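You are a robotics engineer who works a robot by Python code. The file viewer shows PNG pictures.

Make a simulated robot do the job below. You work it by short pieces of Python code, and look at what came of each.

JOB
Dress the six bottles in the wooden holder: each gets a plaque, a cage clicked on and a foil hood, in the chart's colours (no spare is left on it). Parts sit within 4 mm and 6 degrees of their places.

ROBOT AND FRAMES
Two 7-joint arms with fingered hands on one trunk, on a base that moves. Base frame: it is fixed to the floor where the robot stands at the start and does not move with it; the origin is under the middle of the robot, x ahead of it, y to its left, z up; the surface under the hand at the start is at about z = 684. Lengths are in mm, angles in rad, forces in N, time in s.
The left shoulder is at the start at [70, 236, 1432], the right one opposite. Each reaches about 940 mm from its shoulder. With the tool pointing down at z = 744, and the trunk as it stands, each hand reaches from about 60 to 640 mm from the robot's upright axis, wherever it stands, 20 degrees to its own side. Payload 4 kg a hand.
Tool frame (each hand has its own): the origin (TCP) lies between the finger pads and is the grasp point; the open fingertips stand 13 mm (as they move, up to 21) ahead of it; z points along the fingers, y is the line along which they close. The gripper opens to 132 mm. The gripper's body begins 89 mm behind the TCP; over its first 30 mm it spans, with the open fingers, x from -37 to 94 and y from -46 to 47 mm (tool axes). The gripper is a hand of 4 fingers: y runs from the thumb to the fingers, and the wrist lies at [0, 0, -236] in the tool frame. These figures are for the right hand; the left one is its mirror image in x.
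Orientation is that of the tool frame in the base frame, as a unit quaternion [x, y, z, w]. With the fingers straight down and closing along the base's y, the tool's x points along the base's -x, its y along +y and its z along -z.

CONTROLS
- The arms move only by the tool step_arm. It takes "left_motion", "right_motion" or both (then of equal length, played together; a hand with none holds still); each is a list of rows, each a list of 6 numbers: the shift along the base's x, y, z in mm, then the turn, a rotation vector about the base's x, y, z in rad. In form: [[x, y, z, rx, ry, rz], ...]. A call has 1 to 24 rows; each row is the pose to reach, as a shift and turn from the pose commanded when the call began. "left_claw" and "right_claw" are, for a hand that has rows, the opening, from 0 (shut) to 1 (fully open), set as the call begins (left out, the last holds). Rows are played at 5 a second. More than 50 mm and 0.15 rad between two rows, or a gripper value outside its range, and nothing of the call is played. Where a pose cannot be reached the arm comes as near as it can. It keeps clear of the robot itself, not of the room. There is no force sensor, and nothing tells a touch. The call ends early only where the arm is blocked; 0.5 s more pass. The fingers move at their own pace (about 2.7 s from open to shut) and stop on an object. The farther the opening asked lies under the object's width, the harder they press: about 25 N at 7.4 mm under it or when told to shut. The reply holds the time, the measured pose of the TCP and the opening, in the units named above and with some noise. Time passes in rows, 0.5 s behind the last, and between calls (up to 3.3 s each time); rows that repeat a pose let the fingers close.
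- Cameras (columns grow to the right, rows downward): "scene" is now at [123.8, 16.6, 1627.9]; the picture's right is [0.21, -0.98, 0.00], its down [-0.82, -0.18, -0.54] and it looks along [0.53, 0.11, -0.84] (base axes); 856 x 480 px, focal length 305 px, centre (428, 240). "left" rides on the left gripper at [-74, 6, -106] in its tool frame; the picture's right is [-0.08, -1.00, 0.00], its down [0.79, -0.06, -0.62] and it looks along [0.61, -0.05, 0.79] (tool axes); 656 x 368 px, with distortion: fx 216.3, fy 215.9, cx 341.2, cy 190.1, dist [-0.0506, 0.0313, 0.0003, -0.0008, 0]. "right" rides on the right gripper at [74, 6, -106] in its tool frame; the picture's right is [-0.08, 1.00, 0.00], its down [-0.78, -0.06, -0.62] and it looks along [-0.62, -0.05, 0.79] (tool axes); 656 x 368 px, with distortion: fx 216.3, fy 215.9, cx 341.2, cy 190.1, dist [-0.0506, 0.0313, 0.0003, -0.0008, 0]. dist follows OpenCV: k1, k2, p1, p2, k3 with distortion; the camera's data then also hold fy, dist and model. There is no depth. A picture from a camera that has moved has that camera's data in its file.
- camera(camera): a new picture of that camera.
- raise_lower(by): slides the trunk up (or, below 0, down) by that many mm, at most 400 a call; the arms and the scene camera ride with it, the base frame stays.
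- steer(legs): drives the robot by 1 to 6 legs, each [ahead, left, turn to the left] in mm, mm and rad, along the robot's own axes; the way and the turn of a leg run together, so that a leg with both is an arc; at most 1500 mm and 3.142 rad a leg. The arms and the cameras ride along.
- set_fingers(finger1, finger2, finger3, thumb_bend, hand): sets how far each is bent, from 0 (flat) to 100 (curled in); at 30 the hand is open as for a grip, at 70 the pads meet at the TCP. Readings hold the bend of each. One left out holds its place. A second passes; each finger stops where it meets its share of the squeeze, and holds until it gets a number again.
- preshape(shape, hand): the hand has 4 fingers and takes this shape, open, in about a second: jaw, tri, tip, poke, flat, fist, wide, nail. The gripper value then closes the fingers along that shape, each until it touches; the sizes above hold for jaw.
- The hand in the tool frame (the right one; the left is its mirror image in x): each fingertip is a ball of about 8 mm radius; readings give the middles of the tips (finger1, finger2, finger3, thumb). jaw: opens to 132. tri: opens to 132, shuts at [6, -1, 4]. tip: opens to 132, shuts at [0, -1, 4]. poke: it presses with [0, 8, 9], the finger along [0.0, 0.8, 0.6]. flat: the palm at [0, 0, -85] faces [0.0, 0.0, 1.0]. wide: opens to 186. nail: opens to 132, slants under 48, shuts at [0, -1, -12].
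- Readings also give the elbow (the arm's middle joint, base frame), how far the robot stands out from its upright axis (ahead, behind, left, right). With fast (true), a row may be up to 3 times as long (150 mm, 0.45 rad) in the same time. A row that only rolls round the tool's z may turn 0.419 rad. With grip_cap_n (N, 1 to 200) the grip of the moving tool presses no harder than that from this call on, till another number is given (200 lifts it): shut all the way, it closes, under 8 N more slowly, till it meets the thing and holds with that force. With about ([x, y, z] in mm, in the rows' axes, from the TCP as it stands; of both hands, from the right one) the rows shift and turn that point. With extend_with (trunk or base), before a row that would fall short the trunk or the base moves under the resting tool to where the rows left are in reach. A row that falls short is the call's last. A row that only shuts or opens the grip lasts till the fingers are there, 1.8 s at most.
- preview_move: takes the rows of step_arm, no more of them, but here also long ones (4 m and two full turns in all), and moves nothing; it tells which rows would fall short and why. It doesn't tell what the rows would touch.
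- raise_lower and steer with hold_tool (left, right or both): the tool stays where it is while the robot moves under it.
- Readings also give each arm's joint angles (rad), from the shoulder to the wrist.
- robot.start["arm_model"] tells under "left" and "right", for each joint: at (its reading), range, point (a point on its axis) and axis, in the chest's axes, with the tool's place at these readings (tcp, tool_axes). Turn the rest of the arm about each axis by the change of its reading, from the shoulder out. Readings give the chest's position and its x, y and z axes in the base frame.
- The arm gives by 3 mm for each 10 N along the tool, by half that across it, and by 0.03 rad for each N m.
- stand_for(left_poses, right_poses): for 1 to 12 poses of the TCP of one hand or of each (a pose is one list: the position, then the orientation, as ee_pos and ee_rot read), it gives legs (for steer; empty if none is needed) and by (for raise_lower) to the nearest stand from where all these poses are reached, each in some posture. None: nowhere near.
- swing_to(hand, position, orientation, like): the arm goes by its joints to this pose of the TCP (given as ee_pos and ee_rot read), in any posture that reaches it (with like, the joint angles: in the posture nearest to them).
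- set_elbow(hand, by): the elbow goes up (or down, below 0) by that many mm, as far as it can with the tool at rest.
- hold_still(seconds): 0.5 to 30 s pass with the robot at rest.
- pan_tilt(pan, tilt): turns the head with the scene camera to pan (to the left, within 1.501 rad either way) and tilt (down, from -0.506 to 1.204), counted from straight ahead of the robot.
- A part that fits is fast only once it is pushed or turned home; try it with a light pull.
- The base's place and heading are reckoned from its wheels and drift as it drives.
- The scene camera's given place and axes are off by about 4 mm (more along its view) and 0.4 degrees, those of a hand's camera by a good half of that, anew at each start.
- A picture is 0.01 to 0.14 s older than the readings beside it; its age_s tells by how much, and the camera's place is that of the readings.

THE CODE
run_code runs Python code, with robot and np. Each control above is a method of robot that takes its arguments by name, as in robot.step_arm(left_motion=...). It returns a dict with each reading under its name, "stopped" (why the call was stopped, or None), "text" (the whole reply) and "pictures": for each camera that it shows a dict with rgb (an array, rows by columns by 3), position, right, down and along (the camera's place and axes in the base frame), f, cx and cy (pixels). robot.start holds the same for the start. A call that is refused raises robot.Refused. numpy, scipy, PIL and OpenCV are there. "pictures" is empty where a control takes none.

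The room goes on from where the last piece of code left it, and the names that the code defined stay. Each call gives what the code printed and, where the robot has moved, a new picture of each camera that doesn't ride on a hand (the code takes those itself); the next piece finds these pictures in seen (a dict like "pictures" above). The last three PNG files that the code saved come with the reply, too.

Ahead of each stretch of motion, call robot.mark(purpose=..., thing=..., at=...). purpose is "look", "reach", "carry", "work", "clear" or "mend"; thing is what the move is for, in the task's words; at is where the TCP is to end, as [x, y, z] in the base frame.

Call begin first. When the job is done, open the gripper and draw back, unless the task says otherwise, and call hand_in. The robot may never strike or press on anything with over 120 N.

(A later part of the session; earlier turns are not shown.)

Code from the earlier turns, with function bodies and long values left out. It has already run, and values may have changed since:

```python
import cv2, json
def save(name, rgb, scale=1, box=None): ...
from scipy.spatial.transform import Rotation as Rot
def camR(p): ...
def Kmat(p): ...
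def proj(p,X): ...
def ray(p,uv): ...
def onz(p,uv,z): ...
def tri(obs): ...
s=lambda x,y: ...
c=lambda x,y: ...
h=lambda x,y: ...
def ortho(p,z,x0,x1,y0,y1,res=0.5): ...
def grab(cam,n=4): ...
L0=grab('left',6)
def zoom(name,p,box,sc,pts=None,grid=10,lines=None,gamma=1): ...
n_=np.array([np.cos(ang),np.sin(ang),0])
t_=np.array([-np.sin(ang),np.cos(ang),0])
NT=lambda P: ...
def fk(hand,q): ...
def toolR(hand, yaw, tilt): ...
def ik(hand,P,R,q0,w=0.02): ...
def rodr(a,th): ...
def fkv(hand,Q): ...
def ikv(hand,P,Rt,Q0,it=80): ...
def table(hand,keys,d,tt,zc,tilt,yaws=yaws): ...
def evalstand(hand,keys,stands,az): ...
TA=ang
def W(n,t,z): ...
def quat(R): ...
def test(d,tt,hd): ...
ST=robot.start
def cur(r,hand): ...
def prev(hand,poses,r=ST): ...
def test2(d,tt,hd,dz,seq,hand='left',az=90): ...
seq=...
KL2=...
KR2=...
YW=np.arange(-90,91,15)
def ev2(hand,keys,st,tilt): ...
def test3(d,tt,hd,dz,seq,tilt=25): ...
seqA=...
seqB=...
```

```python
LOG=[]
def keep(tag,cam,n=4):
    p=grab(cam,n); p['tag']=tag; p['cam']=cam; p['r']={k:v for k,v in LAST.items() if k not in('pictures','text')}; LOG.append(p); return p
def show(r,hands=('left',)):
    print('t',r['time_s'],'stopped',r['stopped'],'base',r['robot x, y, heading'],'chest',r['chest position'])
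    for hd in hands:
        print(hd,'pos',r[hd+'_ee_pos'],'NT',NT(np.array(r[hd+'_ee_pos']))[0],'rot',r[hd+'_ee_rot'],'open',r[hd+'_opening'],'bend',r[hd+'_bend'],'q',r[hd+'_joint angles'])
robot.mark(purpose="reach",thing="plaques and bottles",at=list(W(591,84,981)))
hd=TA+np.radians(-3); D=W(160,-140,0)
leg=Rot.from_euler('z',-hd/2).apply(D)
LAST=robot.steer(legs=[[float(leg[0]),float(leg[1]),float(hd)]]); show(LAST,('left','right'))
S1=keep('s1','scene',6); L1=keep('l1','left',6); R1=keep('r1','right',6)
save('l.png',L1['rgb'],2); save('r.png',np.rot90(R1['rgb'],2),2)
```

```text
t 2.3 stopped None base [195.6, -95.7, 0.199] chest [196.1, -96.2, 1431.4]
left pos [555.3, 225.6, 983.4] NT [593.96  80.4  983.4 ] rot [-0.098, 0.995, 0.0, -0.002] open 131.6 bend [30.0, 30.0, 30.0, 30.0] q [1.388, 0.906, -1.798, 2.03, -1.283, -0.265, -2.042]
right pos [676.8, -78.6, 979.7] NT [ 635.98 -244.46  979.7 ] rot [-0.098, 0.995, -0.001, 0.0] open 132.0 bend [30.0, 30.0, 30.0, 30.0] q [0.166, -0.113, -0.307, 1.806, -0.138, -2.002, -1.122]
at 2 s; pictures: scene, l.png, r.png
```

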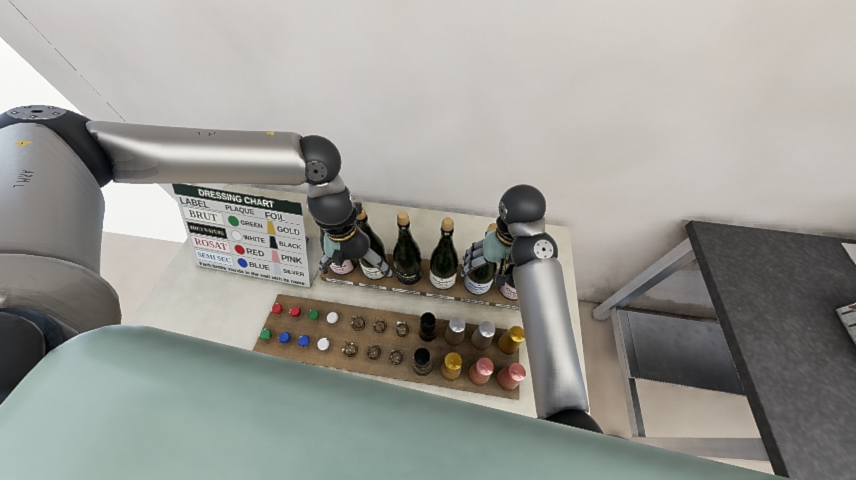

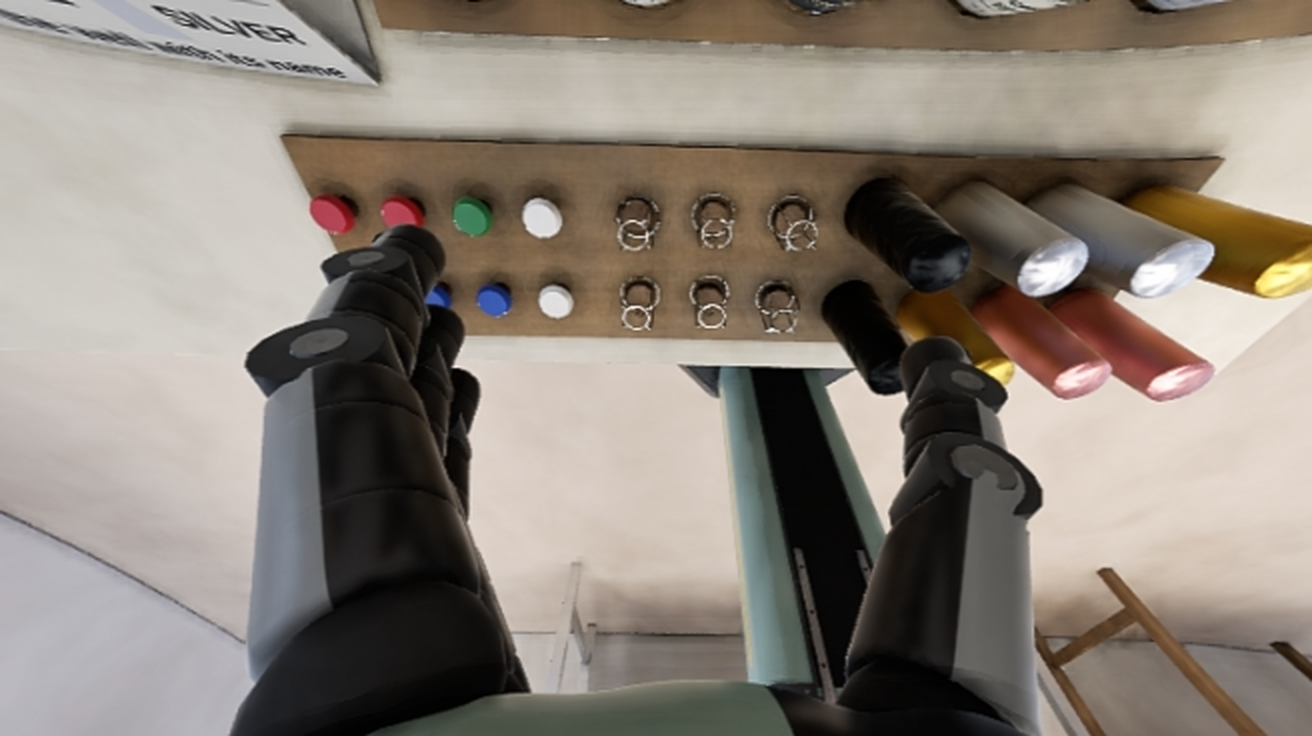

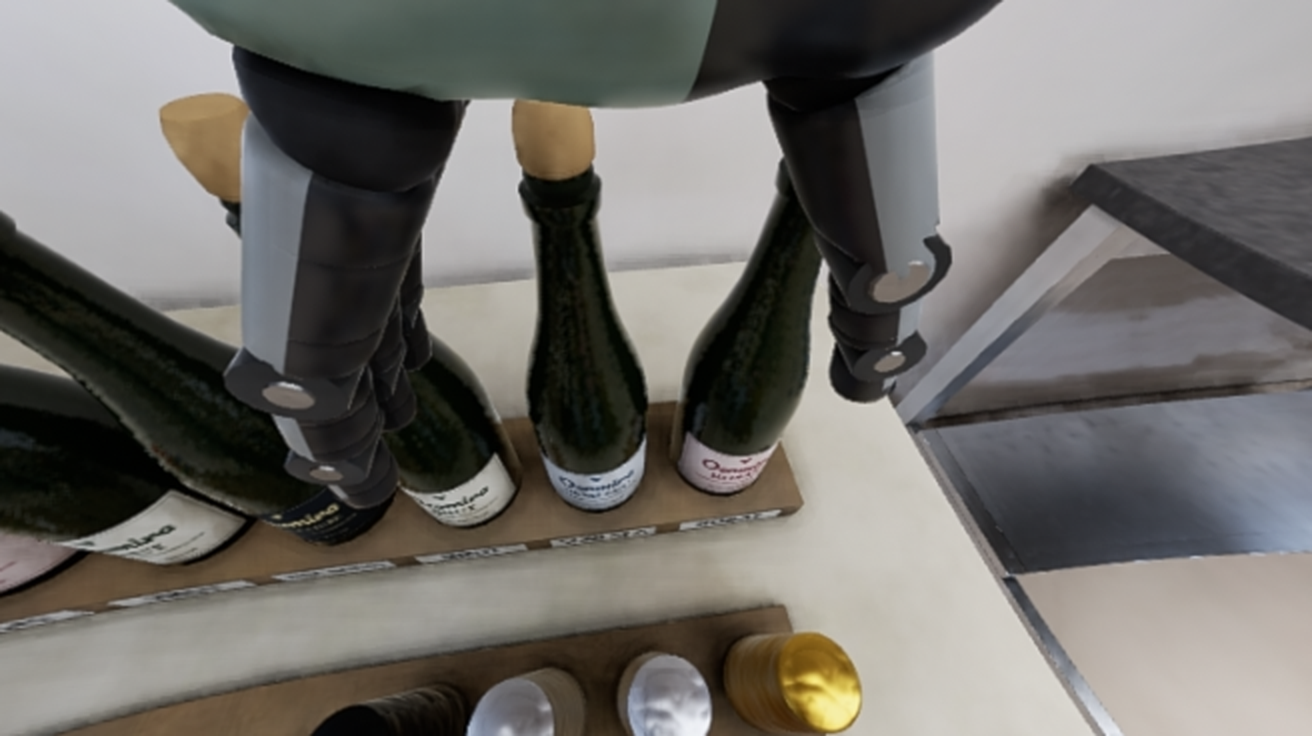

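```python
robot.mark(purpose="reach",thing="white plaque",at=list(W(464,210,705)))
LAST=robot.preshape(shape="tip",hand="left"); show(LAST); print(LAST['left_fingertips'])
L1b=keep('l1b','left',4); save('l.png',L1b['rgb'],2)
for p in (L0,L1,L1b): print(p['position'],np.round(p['along'],4).tolist())
p0,Rr=cur(LAST,'right')
for tgt,tl,yw in [((470,-560,930),20,-20),((480,-560,950),30,-10),((500,-560,980),30,0)]:
    Rt=Rot.from_euler('z',np.radians(yw)).as_matrix()@Rot.from_rotvec(-t_*np.radians(tl)).as_matrix()@Rr
    rows=[]
    for f in np.linspace(0.1,1,10):
        rows.append(list((W(*tgt)-p0)*f)+list(Rot.from_matrix(Rt@Rr.T).as_rotvec()*f))
    print(robot.preview_move(right_motion=rows)['text'])
```

```text
t 3.2 stopped None base [195.4, -95.6, 0.199] chest [194.8, -94.9, 1432.1]
left pos [554.4, 224.6, 983.4] NT [592.84  79.66 983.4 ] rot [-0.098, 0.995, 0.0, -0.001] open 131.7 bend [5.0, 30.0, 5.0, 24.0] q [1.388, 0.906, -1.798, 2.03, -1.283, -0.265, -2.042]
[[-23.3, 99.8, -10.1], [-0.4, 73.8, 4.9], [22.3, 99.8, -9.9], [0.1, -75.5, 2.9]]
[ 491.   252.7 1088.2] [-0.6151, -0.0484, -0.787]
[ 625.   245.1 1089.8] [-0.5966, -0.1695, -0.7844]
[ 624.3  246.5 1088.4] [-0.5928, -0.1682, -0.7875]
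right hand would fall short: row 9 (row 9: the arm would meet the robot's body; short by 11.0 mm and 0.017 rad; another posture of the arm reaches the last pose; with extend_with the robot looks for a place from which the rows are in reach)
right fingertips at the last pose, as now bent (base frame): [[586.0, -350.0, 919.0], [607.0, -354.0, 927.0], [628.0, -357.0, 935.0], [584.0, -501.0, 925.0]]
right hand would fall short: row 8, 9, 10 (row 8: the arm would meet the robot's body; short by 35.0 mm and 0.052 rad; another posture of the arm reaches the last pose; with extend_with the robot looks for a place from which the rows are in reach)
right fingertips at the last pose, as now bent (base frame): [[584.0, -350.0, 937.0], [604.0, -350.0, 948.0], [624.0, -350.0, 960.0], [608.0, -499.0, 945.0]]
right hand would fall short: row 8, 9, 10 (row 8: the arm would meet the robot's body; short by 29.0 mm and 0.052 rad; another posture of the arm reaches the last pose; with extend_with the robot looks for a place from which the rows are in reach)
right fingertips at the last pose, as now bent (base frame): [[591.0, -350.0, 967.0], [611.0, -346.0, 978.0], [630.0, -342.0, 990.0], [640.0, -492.0, 975.0]]
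at 3 s; pictures: scene, l.png
```

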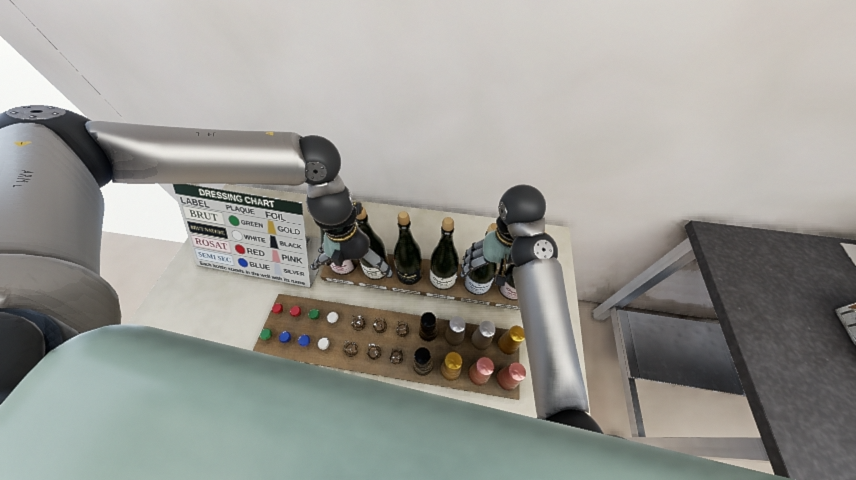

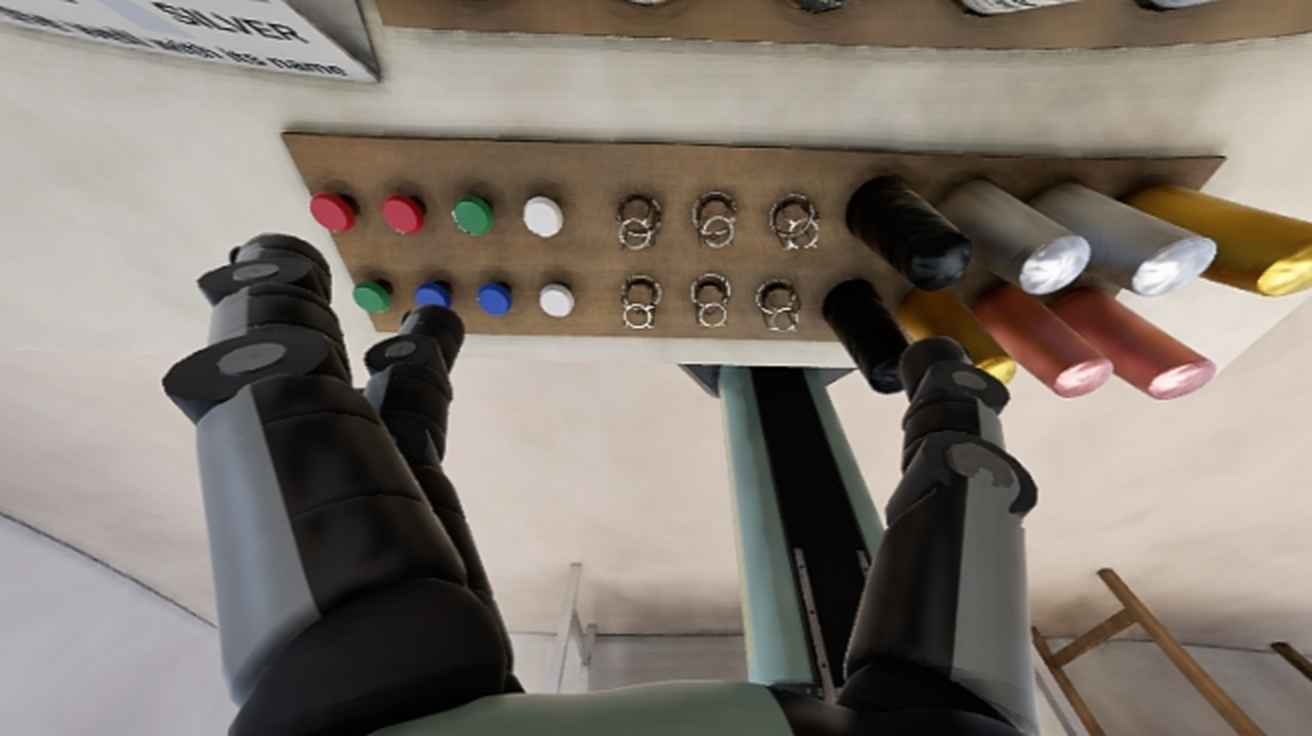

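```python
def flow(p,q,P):
    g1=cv2.cvtColor(p['rgb'],cv2.COLOR_RGB2GRAY); g2=cv2.cvtColor(q['rgb'],cv2.COLOR_RGB2GRAY)
    uv=proj(p,P).astype(np.float32)
    uv2,st,_=cv2.calcOpticalFlowPyrLK(g1,g2,uv.reshape(-1,1,2),None,winSize=(25,25),maxLevel=2)
    print('seen',(uv2.reshape(-1,2)-uv).ravel(),'pred',(proj(q,P)-uv).ravel())
flow(L1,L1b,np.array([W(544,210,709),W(545,391,709),W(464,210,709),W(544,-170,809)]))
r=robot.camera(camera='left'); print(r['text'])
flow(S1,grab('scene'),np.array([W(544,210,709),W(545,391,709),W(464,210,709),W(544,-170,809)]))
p0,Rr=cur(LAST,'right')
for tgt,tl,yw in [((520,-560,930),20,-20),((480,-560,900),15,-30),((540,-560,950),25,-20),((560,-600,950),30,-20),((500,-540,900),20,0)]:
    Rt=Rot.from_euler('z',np.radians(yw)).as_matrix()@Rot.from_rotvec(-t_*np.radians(tl)).as_matrix()@Rr
    rows=[]
    for f in np.linspace(0.1,1,10):
        rows.append(list((W(*tgt)-p0)*f)+list(Rot.from_matrix(Rt@Rr.T).as_rotvec()*f))
    print(tgt,robot.preview_move(right_motion=rows)['text'][:150])
```

```text
seen [ 0.65 -0.75  0.09 -0.79  0.48 -0.26  1.09 -1.09] pred [0.73 1.37 0.63 1.49 0.64 1.38 1.63 1.21]
taken
seen [ 0.31 -0.25  0.3  -0.51  0.31 -0.52  0.25 -0.25] pred [ 0.27 -0.21  0.28 -0.23  0.27 -0.24  0.24 -0.2 ]
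(520, -560, 930) right hand would fall short: row 10 (row 10: the arm would meet the robot's body; short by 18.0 mm and 0.035 rad; another posture of the arm reaches t
(480, -560, 900) right hand would fall short: row 10 (row 10: the arm would meet the robot's body; short by 12.0 mm and 0.017 rad; another posture of the arm reaches t
(540, -560, 950) right hand would fall short: row 9, 10 (row 9: the arm would meet the robot's body; short by 11.0 mm and 0.017 rad; another posture of the arm reaches
(560, -600, 950) right hand would fall short: row 8, 9, 10 (row 8: the arm would meet the robot's body; short by 3.0 mm and 0.0 rad; another posture of the arm reaches
(500, -540, 900) right hand would fall short: row 8, 9, 10 (row 8: the arm would meet the robot's body; short by 11.0 mm and 0.017 rad; another posture of the arm reac
at 3 s; pictures: scene
```

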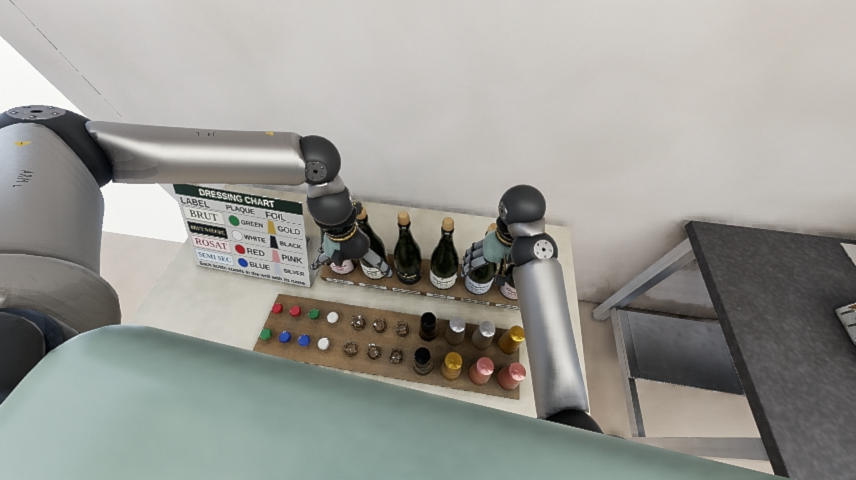

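```python
robot.mark(purpose="clear",thing="right hand out of the way of the bottles",at=list(W(470,-560,960)))
LAST=robot.set_elbow(hand="right",by=170); show(LAST,('right',)); print(LAST['right_elbow'],LAST['text'][:200])
def interp_rows(p0,R0,p1,R1,n):
    rv=Rot.from_matrix(R1@R0.T).as_rotvec()
    return [list((p1-p0)*f)+list(rv*f) for f in np.linspace(1/n,1,n)]
p0,Rr=cur(LAST,'right')
for tgt,tl,yw in [((470,-560,960),25,-45),((470,-560,960),25,-30),((480,-560,960),25,-60)]:
    Rt=toolR('right',TA+np.radians(yw),np.radians(tl))
    print(Rot.from_matrix(Rt@Rr.T).as_rotvec())
    print(tgt,robot.preview_move(right_motion=interp_rows(p0,Rr,W(*tgt),Rt,16))['text'][:200])
```

```text
t 3.6 stopped None base [195.4, -95.6, 0.199] chest [195.0, -95.0, 1432.1]
right pos [675.7, -77.9, 979.9] NT [ 635.09 -243.51  979.9 ] rot [-0.098, 0.995, -0.001, 0.0] open 132.0 bend [30.0, 30.0, 30.0, 30.0] q [0.166, -0.113, -0.307, 1.806, -0.138, -2.002, -1.122]
[379.8, -249.3, 1098.8] time_s: 3.6
left_ee_pos: [554.6, 224.5, 983.3]
left_ee_rot: [-0.098, 0.995, 0.0, -0.001]
left_opening: 131.7
left_shape: tip
left_bend: [1.0, 30.0, 1.0, 30.0]
left_fingertips: [[-23.1, 103.1, -12.4], 
[-0.55  0.1   2.36]
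(470, -560, 960) right hand would fall short: row 1, 2, 3, 4, 5, 6, 7, 8, 9, 10, 15, 16 (row 1: joint 6 at its end (1 is at the shoulder); short by 9.0 mm and 0.07 rad; another posture of the arm reaches the last pose
[-0.6   0.03  2.62]
(470, -560, 960) right hand would fall short: row 1, 2, 3, 4, 5, 6, 7, 14, 15, 16 (row 1: joint 6 at its end (1 is at the shoulder); short by 8.0 mm and 0.07 rad; another posture of the arm reaches the last pose; with
[-0.51  0.16  2.11]
(480, -560, 960) right hand would fall short: row 1, 2, 3, 4, 5, 6, 7, 8, 9, 10, 11, 12, 13, 14, 15, 16 (row 1: joint 6 at its end (1 is at the shoulder); short by 9.0 mm and 0.052 rad; another posture of the arm reac
at 4 s; pictures: scene
```

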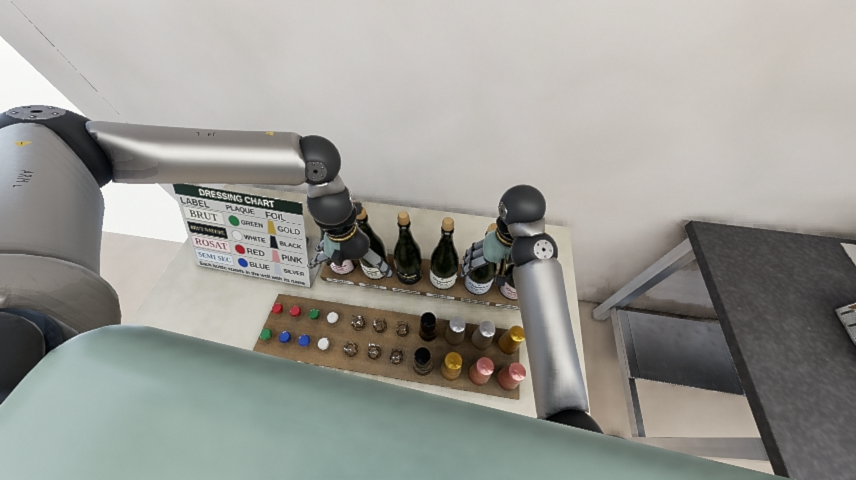

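```python
def chest(r): return np.array(r['chest position'],float),np.array(r['chest axes'],float).T
def handpts(hand):
    g=np.array([[x,y,z] for x in(-40,40) for y in(-85,82) for z in(13,-60)]+[[94,0,-89],[94,0,-130],[0,0,-236],[-50,0,-200],[50,0,-200]],float)
    if hand=='left': g[:,0]*=-1
    return g
cp,cR=chest(LAST)
q0=np.array(LAST['right_joint angles'])
for tgt,tl,yw in [((470,-560,960),25,-45),((450,-520,960),25,-60),((480,-540,1000),25,-45)]:
    Rt=toolR('right',TA+np.radians(yw),np.radians(tl))
    for qi in ([1.0,0.8,-1.8,1.8,-0.6,-.6,-2.0],[0.2,0.5,-.5,1.8,-0.3,-1.5,1.0]):
        Q,err,mg,pts=ikv('right',(cR.T@(W(*tgt)-cp))[None],(cR.T@Rt)[None],qi)
        Qs=q0+np.linspace(0,1,11)[:,None]*(Q[0]-q0)
        p,R,pts,_=fkv('right',Qs)
        G=np.einsum('nij,kj->nki',R,handpts('right'))+p[:,None]; G=G@cR.T+cp
        print(tgt,Q[0],err,mg,'max n',(G@n_).max(1).round(),'min z',G[:,:,2].min(1).round(), 'elbow',NT(pts[-1,3]@cR.T+cp))
```

```text
(470, -560, 960) [ 0.88  1.38 -1.61  2.31 -1.03 -1.   -1.66] [0.06] [0.2] max n [682. 731. 774. 797. 800. 787. 759. 732. 690. 633. 560.] min z [969. 974. 980. 983. 981. 973. 951. 931. 920. 920. 931.] elbow [[ 270.94 -720.13 1370.61]]
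(470, -560, 960) [-0.57  0.23  0.07  2.33  0.67 -1.43  1.72] [0.04] [0.19] max n [682. 693. 696. 685. 666. 656. 631. 596. 578. 564. 560.] min z [969. 949. 931. 917. 906. 898. 894. 893. 899. 911. 931.] elbow [[  57.62 -451.95 1130.67]]
(450, -520, 960) [ 1.48  0.89 -2.35  2.34 -1.37 -0.89 -0.57] [0.14] [0.1] max n [682. 746. 785. 790. 769. 736. 713. 685. 651. 605. 545.] min z [ 969. 1006. 1035. 1046. 1035. 1006.  969.  932.  906.  906.  931.] elbow [[ 435.99 -649.61 1389.71]]
(450, -520, 960) [-0.31  1.01 -0.71  2.36  0.93 -1.62  2.69] [0.11] [0.15] max n [682. 695. 696. 678. 663. 644. 609. 591. 564. 557. 544.] min z [969. 949. 936. 922. 908. 900. 898. 895. 899. 911. 931.] elbow [[ 161.95 -661.11 1232.1 ]]
(480, -540, 1000) [ 1.45  1.25 -2.09  2.41 -1.3  -0.91 -1.25] [0.13] [0.1] max n [682. 751. 799. 814. 806. 784. 767. 740. 700. 644. 570.] min z [ 969. 1000. 1027. 1042. 1043. 1033. 1002.  975.  960.  959.  971.] elbow [[ 333.16 -708.52 1400.09]]
(480, -540, 1000) [-0.56  0.53 -0.07  2.43  0.63 -1.58  2.07] [0.04] [0.09] max n [682. 690. 690. 673. 654. 641. 615. 590. 574. 566. 570.] min z [969. 951. 936. 925. 917. 913. 913. 916. 926. 945. 971.] elbow [[  74.26 -546.02 1160.56]]
at 4 s; pictures: none, as the robot has not moved
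```

```python
from scipy.interpolate import CubicSpline, PchipInterpolator
from scipy.spatial.transform import Slerp
def TR(hand,yaw,tilt): return toolR(hand,TA+np.radians(yaw),np.radians(tilt))
CMD={hd_:cur(LAST,hd_) for hd_ in('left','right')}
def path_fn(p0,R0,wps,smooth=True):
    # wps: list of (pos,R); returns dense samples
    P=np.array([p0]+[w[0] for w in wps]); Rs=Rot.from_matrix(np.array([R0]+[w[1] for w in wps]))
    da=np.array([(Rs[i+1]*Rs[i].inv()).magnitude() for i in range(len(P)-1)])
    u=np.r_[0,np.cumsum(np.maximum(np.maximum(np.linalg.norm(np.diff(P,axis=0),axis=1),da*320),1e-3))]
    uu=np.linspace(0,u[-1],600)
    PP=PchipInterpolator(u,P)(uu) if smooth and len(P)>2 else np.c_[[np.interp(uu,u,P[:,k]) for k in range(3)]].T
    return PP,Slerp(u,Rs)(uu)
def sample(PP,RR,vmax=46,wmax=0.14,v0=18,v1=12,acc=16,n=None):
    ds=np.maximum(np.linalg.norm(np.diff(PP,axis=0),axis=1),(RR[1:]*RR[:-1].inv()).magnitude()*vmax/wmax)
    s_=np.r_[0,np.cumsum(ds)]; L=s_[-1]; sm=(s_[1:]+s_[:-1])/2
    v=np.minimum(vmax,np.minimum(np.sqrt(min(v0,vmax)**2*.25+2*acc*sm),np.sqrt(min(v1,vmax)**2*.25+2*acc*(L-sm))))
    T=np.r_[0,np.cumsum(ds/v)]
    N=n or max(1,int(np.ceil(T[-1]-1e-6)))
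    idx=np.interp(np.linspace(0,T[-1],N+1)[1:],T,np.arange(len(T)))
    pos=np.c_[[np.interp(idx,np.arange(len(T)),PP[:,k]) for k in range(3)]].T
    return pos,Slerp(np.arange(len(T)),RR)(idx).as_matrix()
def plan(hand,wps,n=None,smooth=True,**kw):
    return sample(*path_fn(*CMD[hand],wps,smooth),n=n,**kw)
def torows(hand,pl):
    p0,R0=CMD[hand]
    return [[float(x) for x in list(p-p0)+list(Rot.from_matrix(R@R0.T).as_rotvec())] for p,R in zip(*pl)]
def pv(**pls):
    n=len(next(iter(pls.values()))[0]); idx=np.arange(n) if n<=24 else np.round(np.linspace(0,n-1,24)).astype(int)
    r=robot.preview_move(**{h_+'_motion':torows(h_,(pl[0][idx],pl[1][idx])) for h_,pl in pls.items()})
    t=r['text']; ok='fall short' not in t
    print('preview',n,'rows:', 'ok' if ok else t[:500]); return ok
def run(left=None,right=None,**kw):
    global LAST
    pls={k:v for k,v in (('left',left),('right',right)) if v is not None}
    n=len(next(iter(pls.values()))[0]); nch=-(-n//24); cuts=np.round(np.linspace(0,n,nch+1)).astype(int)
    for a,b in zip(cuts[:-1],cuts[1:]):
        LAST=robot.step_arm(**{h_+'_motion':torows(h_,(pl[0][a:b],pl[1][a:b])) for h_,pl in pls.items()},**kw)
        kw={k:v for k,v in kw.items() if 'claw' not in k}
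        for h_,pl in pls.items(): CMD[h_]=(pl[0][b-1].copy(),pl[1][b-1].copy())
        if LAST['stopped']:
            print('STOPPED',LAST['stopped'],LAST['text'][-600:])
            for h_ in pls: CMD[h_]=cur(LAST,h_)
            return False
    for h_ in pls:
        p,R=cur(LAST,h_); print(h_,'t',LAST['time_s'],'NT',NT(p)[0],'meas-cmd',p-CMD[h_][0],np.degrees(Rot.from_matrix(R@CMD[h_][1].T).as_rotvec()),'open',LAST[h_+'_opening'],'q',LAST[h_+'_joint angles'],'chest z',LAST['chest position'][2])
    return True
# averaged start poses
CMD['left']=(np.array([554.6,224.7,983.2]),TR('left',np.degrees(0.199-TA),0))
def tiltroll(R0,az,tilt,roll):
    ax=-np.array([-np.sin(TA+np.radians(az)),np.cos(TA+np.radians(az)),0])
    return Rot.from_rotvec(ax*np.radians(tilt)).as_matrix()@Rot.from_euler('z',roll,degrees=True).as_matrix()@R0
Rr=CMD['right'][1]
for end in [(490,-500,950),(490,-480,940)]:
  for roll in (150,120,0):
    wr=[(W(590,-310,975),tiltroll(Rr,-10,12,roll*0.15)),(W(530,-400,960),tiltroll(Rr,-20,20,roll*.55)),(W(*end),tiltroll(Rr,-30,25,roll))]
    pr=plan('right',wr); print(end,roll); pv(right=pr)
pl=plan('left',[(W(464,210,790),TR('left',45,25))]); pv(left=pl)
```

```text
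(490, -500, 950) 150
preview 22 rows: ok
(490, -500, 950) 120
preview 18 rows: ok
(490, -500, 950) 0
preview 9 rows: ok
(490, -480, 940) 150
preview 22 rows: ok
(490, -480, 940) 120
preview 18 rows: ok
(490, -480, 940) 0
preview 9 rows: ok
preview 9 rows: ok
at 4 s; pictures: scene
```

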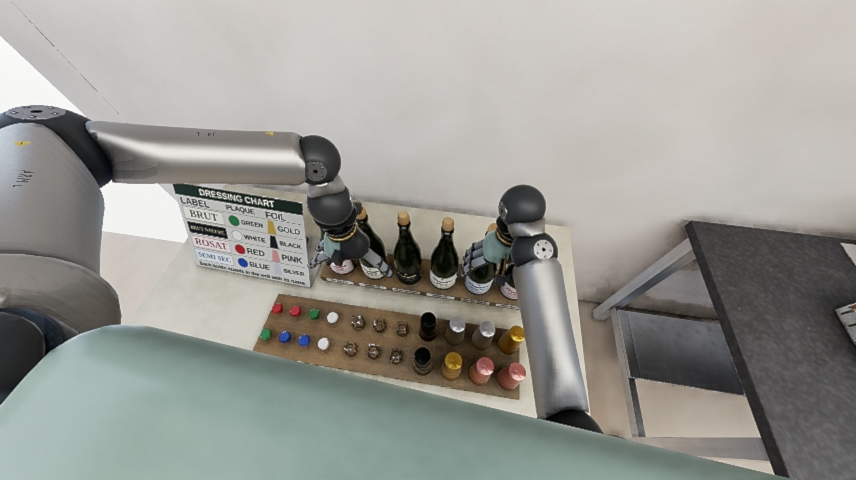

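```python
ok=False
for end,az,tl in [((490,-490,950),45,30),((500,-470,950),40,30),((490,-490,950),25,25),((490,-500,950),0,25)]:
    wr=[(W(590,-310,972),tiltroll(Rr,5,12,az*0.2)),(W(*end),TR('right',180+az,-tl))]
    pr=plan('right',wr,n=11); pl=plan('left',[(W(464,210,790),TR('left',45,25))],n=11)
    print(end,az,tl)
    if pv(left=pl,right=pr): ok=True; break
if ok:
    robot.mark(purpose="reach",thing="white plaque",at=list(W(464,210,790)))
    run(left=pl,right=pr,left_claw=0.42)
    print(LAST['left_fingertips'],LAST['left_bend'])
    L2=keep('l2','left',6); R2=keep('r2','right',6); S2=keep('s2','scene',6)
    save('l.png',L2['rgb'],2); save('r.png',np.rot90(R2['rgb'],2),2)
```

```text
(490, -490, 950) 45 30
preview 11 rows: right hand would fall short: row 6, 7, 8, 9, 10, 11 (row 6: the arm would meet the robot's body; short by 11.0 mm and 0.035 rad; another posture of the arm reaches the last pose; with extend_with the robot looks for a place from which the rows are in reach)
left fingertips at the last pose, as now bent (base frame): [[316.0, 384.0, 812.0], [334.0, 358.0, 786.0], [294.0, 348.0, 792.0], [462.0, 281.0, 786.0]]
right fingertips at the last pose, as now bent (base frame): [[524.0, -331.0, 935.0], [53
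(500, -470, 950) 40 30
preview 11 rows: right hand would fall short: row 6, 7, 8, 9, 10, 11 (row 6: the arm would meet the robot's body; short by 5.0 mm and 0.017 rad; another posture of the arm reaches the last pose; with extend_with the robot looks for a place from which the rows are in reach)
left fingertips at the last pose, as now bent (base frame): [[316.0, 384.0, 812.0], [334.0, 358.0, 786.0], [294.0, 348.0, 792.0], [462.0, 281.0, 786.0]]
right fingertips at the last pose, as now bent (base frame): [[530.0, -303.0, 935.0], [542
(490, -490, 950) 25 25
preview 11 rows: right hand would fall short: row 7, 8, 9, 10, 11 (row 7: the arm would meet the robot's body; short by 17.0 mm and 0.035 rad; another posture of the arm reaches the last pose; with extend_with the robot looks for a place from which the rows are in reach)
left fingertips at the last pose, as now bent (base frame): [[316.0, 384.0, 812.0], [334.0, 358.0, 786.0], [294.0, 348.0, 792.0], [462.0, 281.0, 786.0]]
right fingertips at the last pose, as now bent (base frame): [[535.0, -308.0, 937.0], [551.0
(490, -500, 950) 0 25
preview 11 rows: right hand would fall short: row 8, 9, 10, 11 (row 8: the arm would meet the robot's body; short by 19.0 mm and 0.017 rad; another posture of the arm reaches the last pose; with extend_with the robot looks for a place from which the rows are in reach)
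left fingertips at the last pose, as now bent (base frame): [[316.0, 384.0, 812.0], [334.0, 358.0, 786.0], [294.0, 348.0, 792.0], [462.0, 281.0, 786.0]]
right fingertips at the last pose, as now bent (base frame): [[562.0, -296.0, 937.0], [582.0, -
at 4 s; pictures: scene
```

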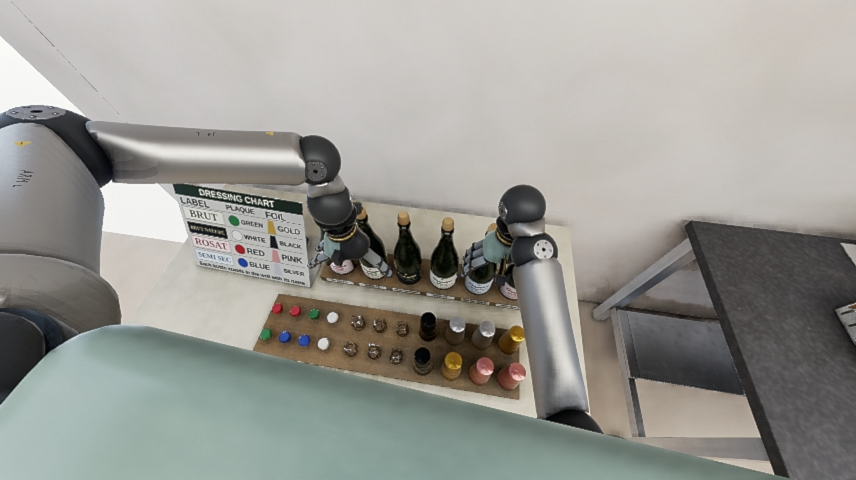

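```python
roll=50
wr=[(W(590,-310,975),tiltroll(Rr,-10,12,roll*0.15)),(W(530,-400,960),tiltroll(Rr,-20,20,roll*.55)),(W(490,-500,950),tiltroll(Rr,-30,25,roll))]
pr=plan('right',wr,n=11); pl=plan('left',[(W(464,210,790),TR('left',45,25))],n=11)
if pv(left=pl,right=pr):
    robot.mark(purpose="reach",thing="white plaque",at=list(W(464,210,790)))
    run(left=pl,right=pr,left_claw=0.42)
    print(LAST['left_fingertips'],LAST['left_bend'])
    L2=keep('l2','left',6); R2=keep('r2','right',6); S2=keep('s2','scene',6)
    save('l.png',L2['rgb'],2); save('r.png',np.rot90(R2['rgb'],2),2)
```

```text
preview 11 rows: ok
left t 7.1 NT [463.33 209.76 788.8 ] meas-cmd [-0.59 -0.4  -1.2 ] [-0.14  0.46 -0.06] open 56.1 q [0.845, 1.018, -2.142, 1.922, -0.3, -1.107, -1.824] chest z 1431.6
right t 7.1 NT [ 491.33 -499.39  952.  ] meas-cmd [1.14 0.92 2.  ] [-0.05  0.2  -0.3 ] open 132.0 q [-0.571, 0.133, 0.262, 2.344, -0.504, -1.372, -2.026] chest z 1431.6
[[-23.3, 101.6, -10.1], [0.7, 36.1, 4.9], [22.3, 98.1, -9.5], [0.7, -37.9, 3.7]] [2.0, 53.0, 4.0, 53.0]
at 7 s; pictures: scene, l.png, r.png
```

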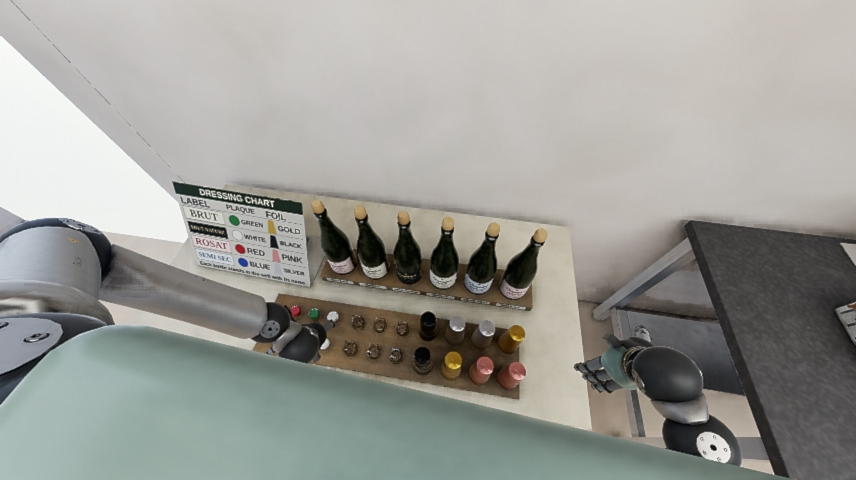

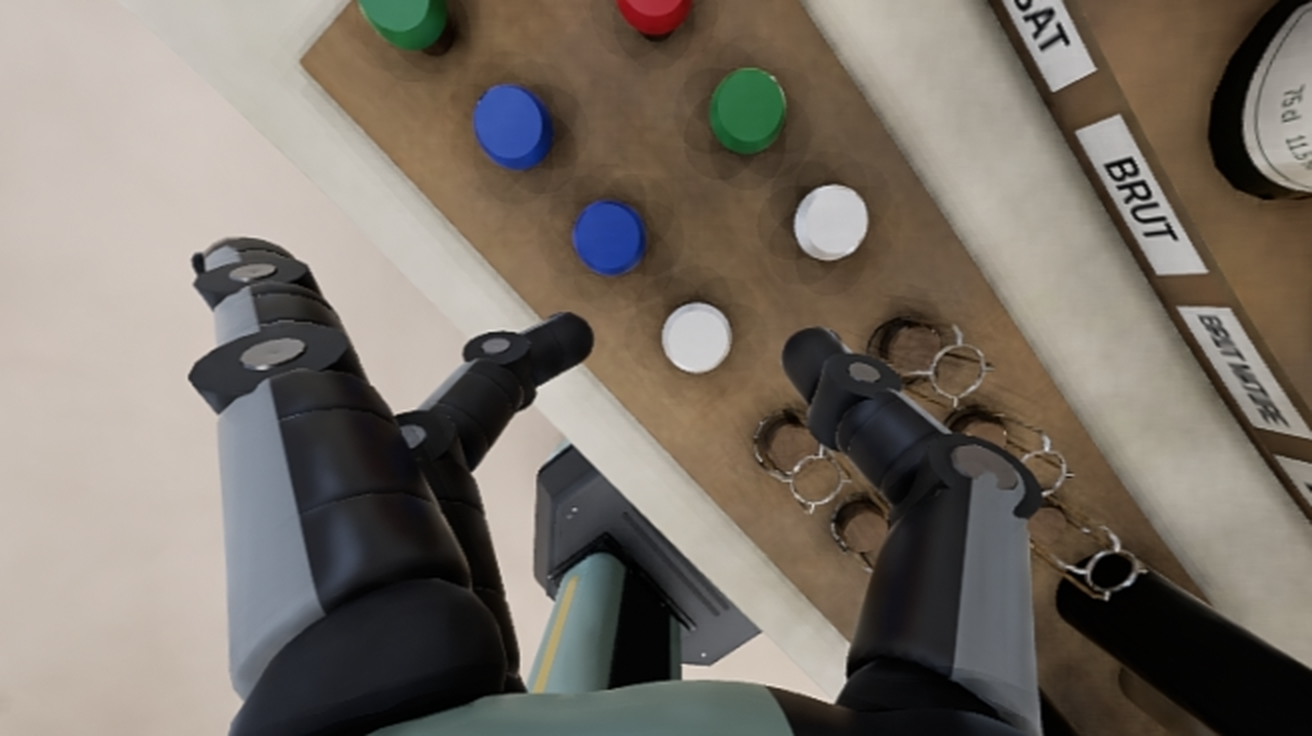

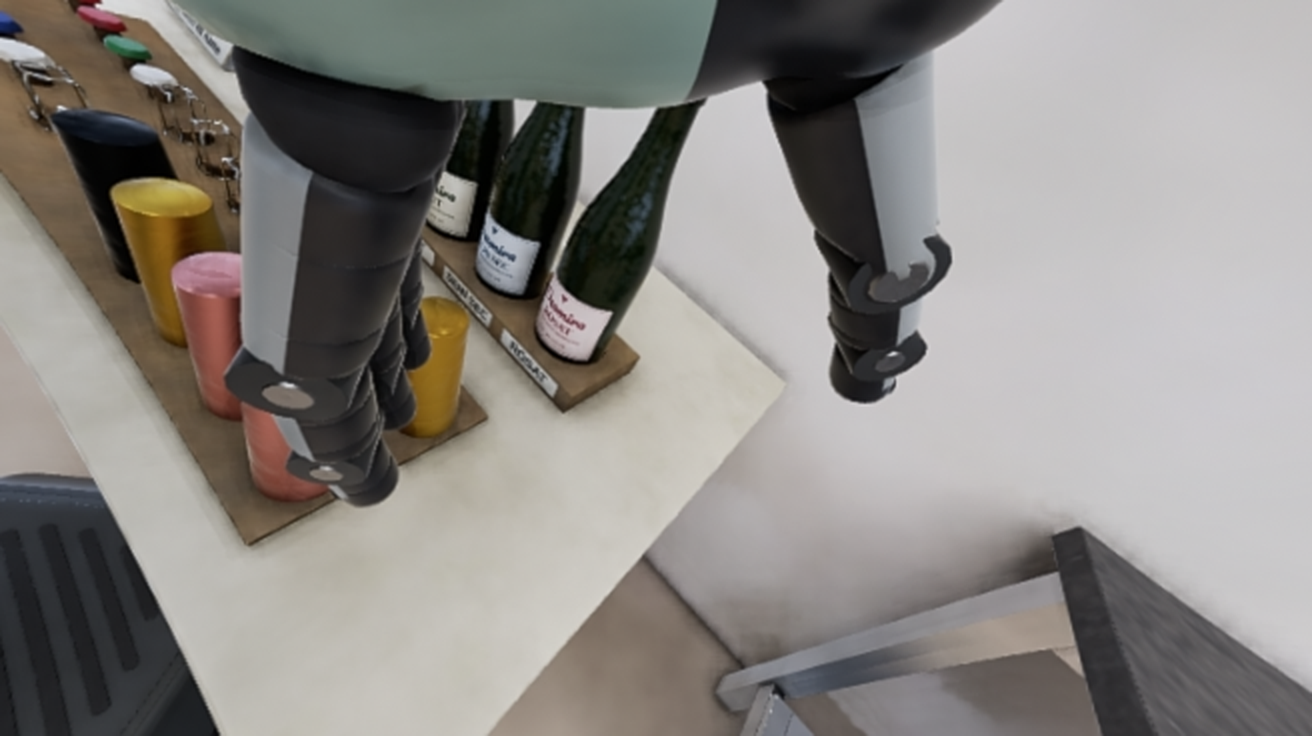

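```python
zoom('a.png',L2,(220,20,450,200),7)
zoom('b.png',L2,(360,140,600,310),7,gamma=.8)
R2r=dict(R2); R2r['rgb']=np.ascontiguousarray(np.rot90(R2['rgb'],2))
zoom('c.png',R2r,(0,0,140,110),10,gamma=.8)
for p in (L0,L1,L1b,L2):
    r=p.get('r',ST); P,R=cur(r,'left'); print(R.T@(p['position']-P), np.round(R.T@p['along'],4).tolist(),np.round(R.T@p['right'],4).tolist())
```

```text
[ -71.7     5.84 -107.36] [0.6136, -0.0456, 0.7883] [-0.0763, -0.9972, 0.0016]
[ -71.74    5.57 -106.68] [0.6151, -0.0502, 0.7868] [-0.0776, -0.997, -0.0029]
[ -72.62    7.86 -105.14] [0.6127, -0.0495, 0.7887] [-0.0769, -0.9971, -0.0029]
[ -73.54    6.09 -106.62] [0.6134, -0.0474, 0.7884] [-0.0754, -0.9972, -0.0013]
at 7 s; pictures: a.png, b.png, c.png
```

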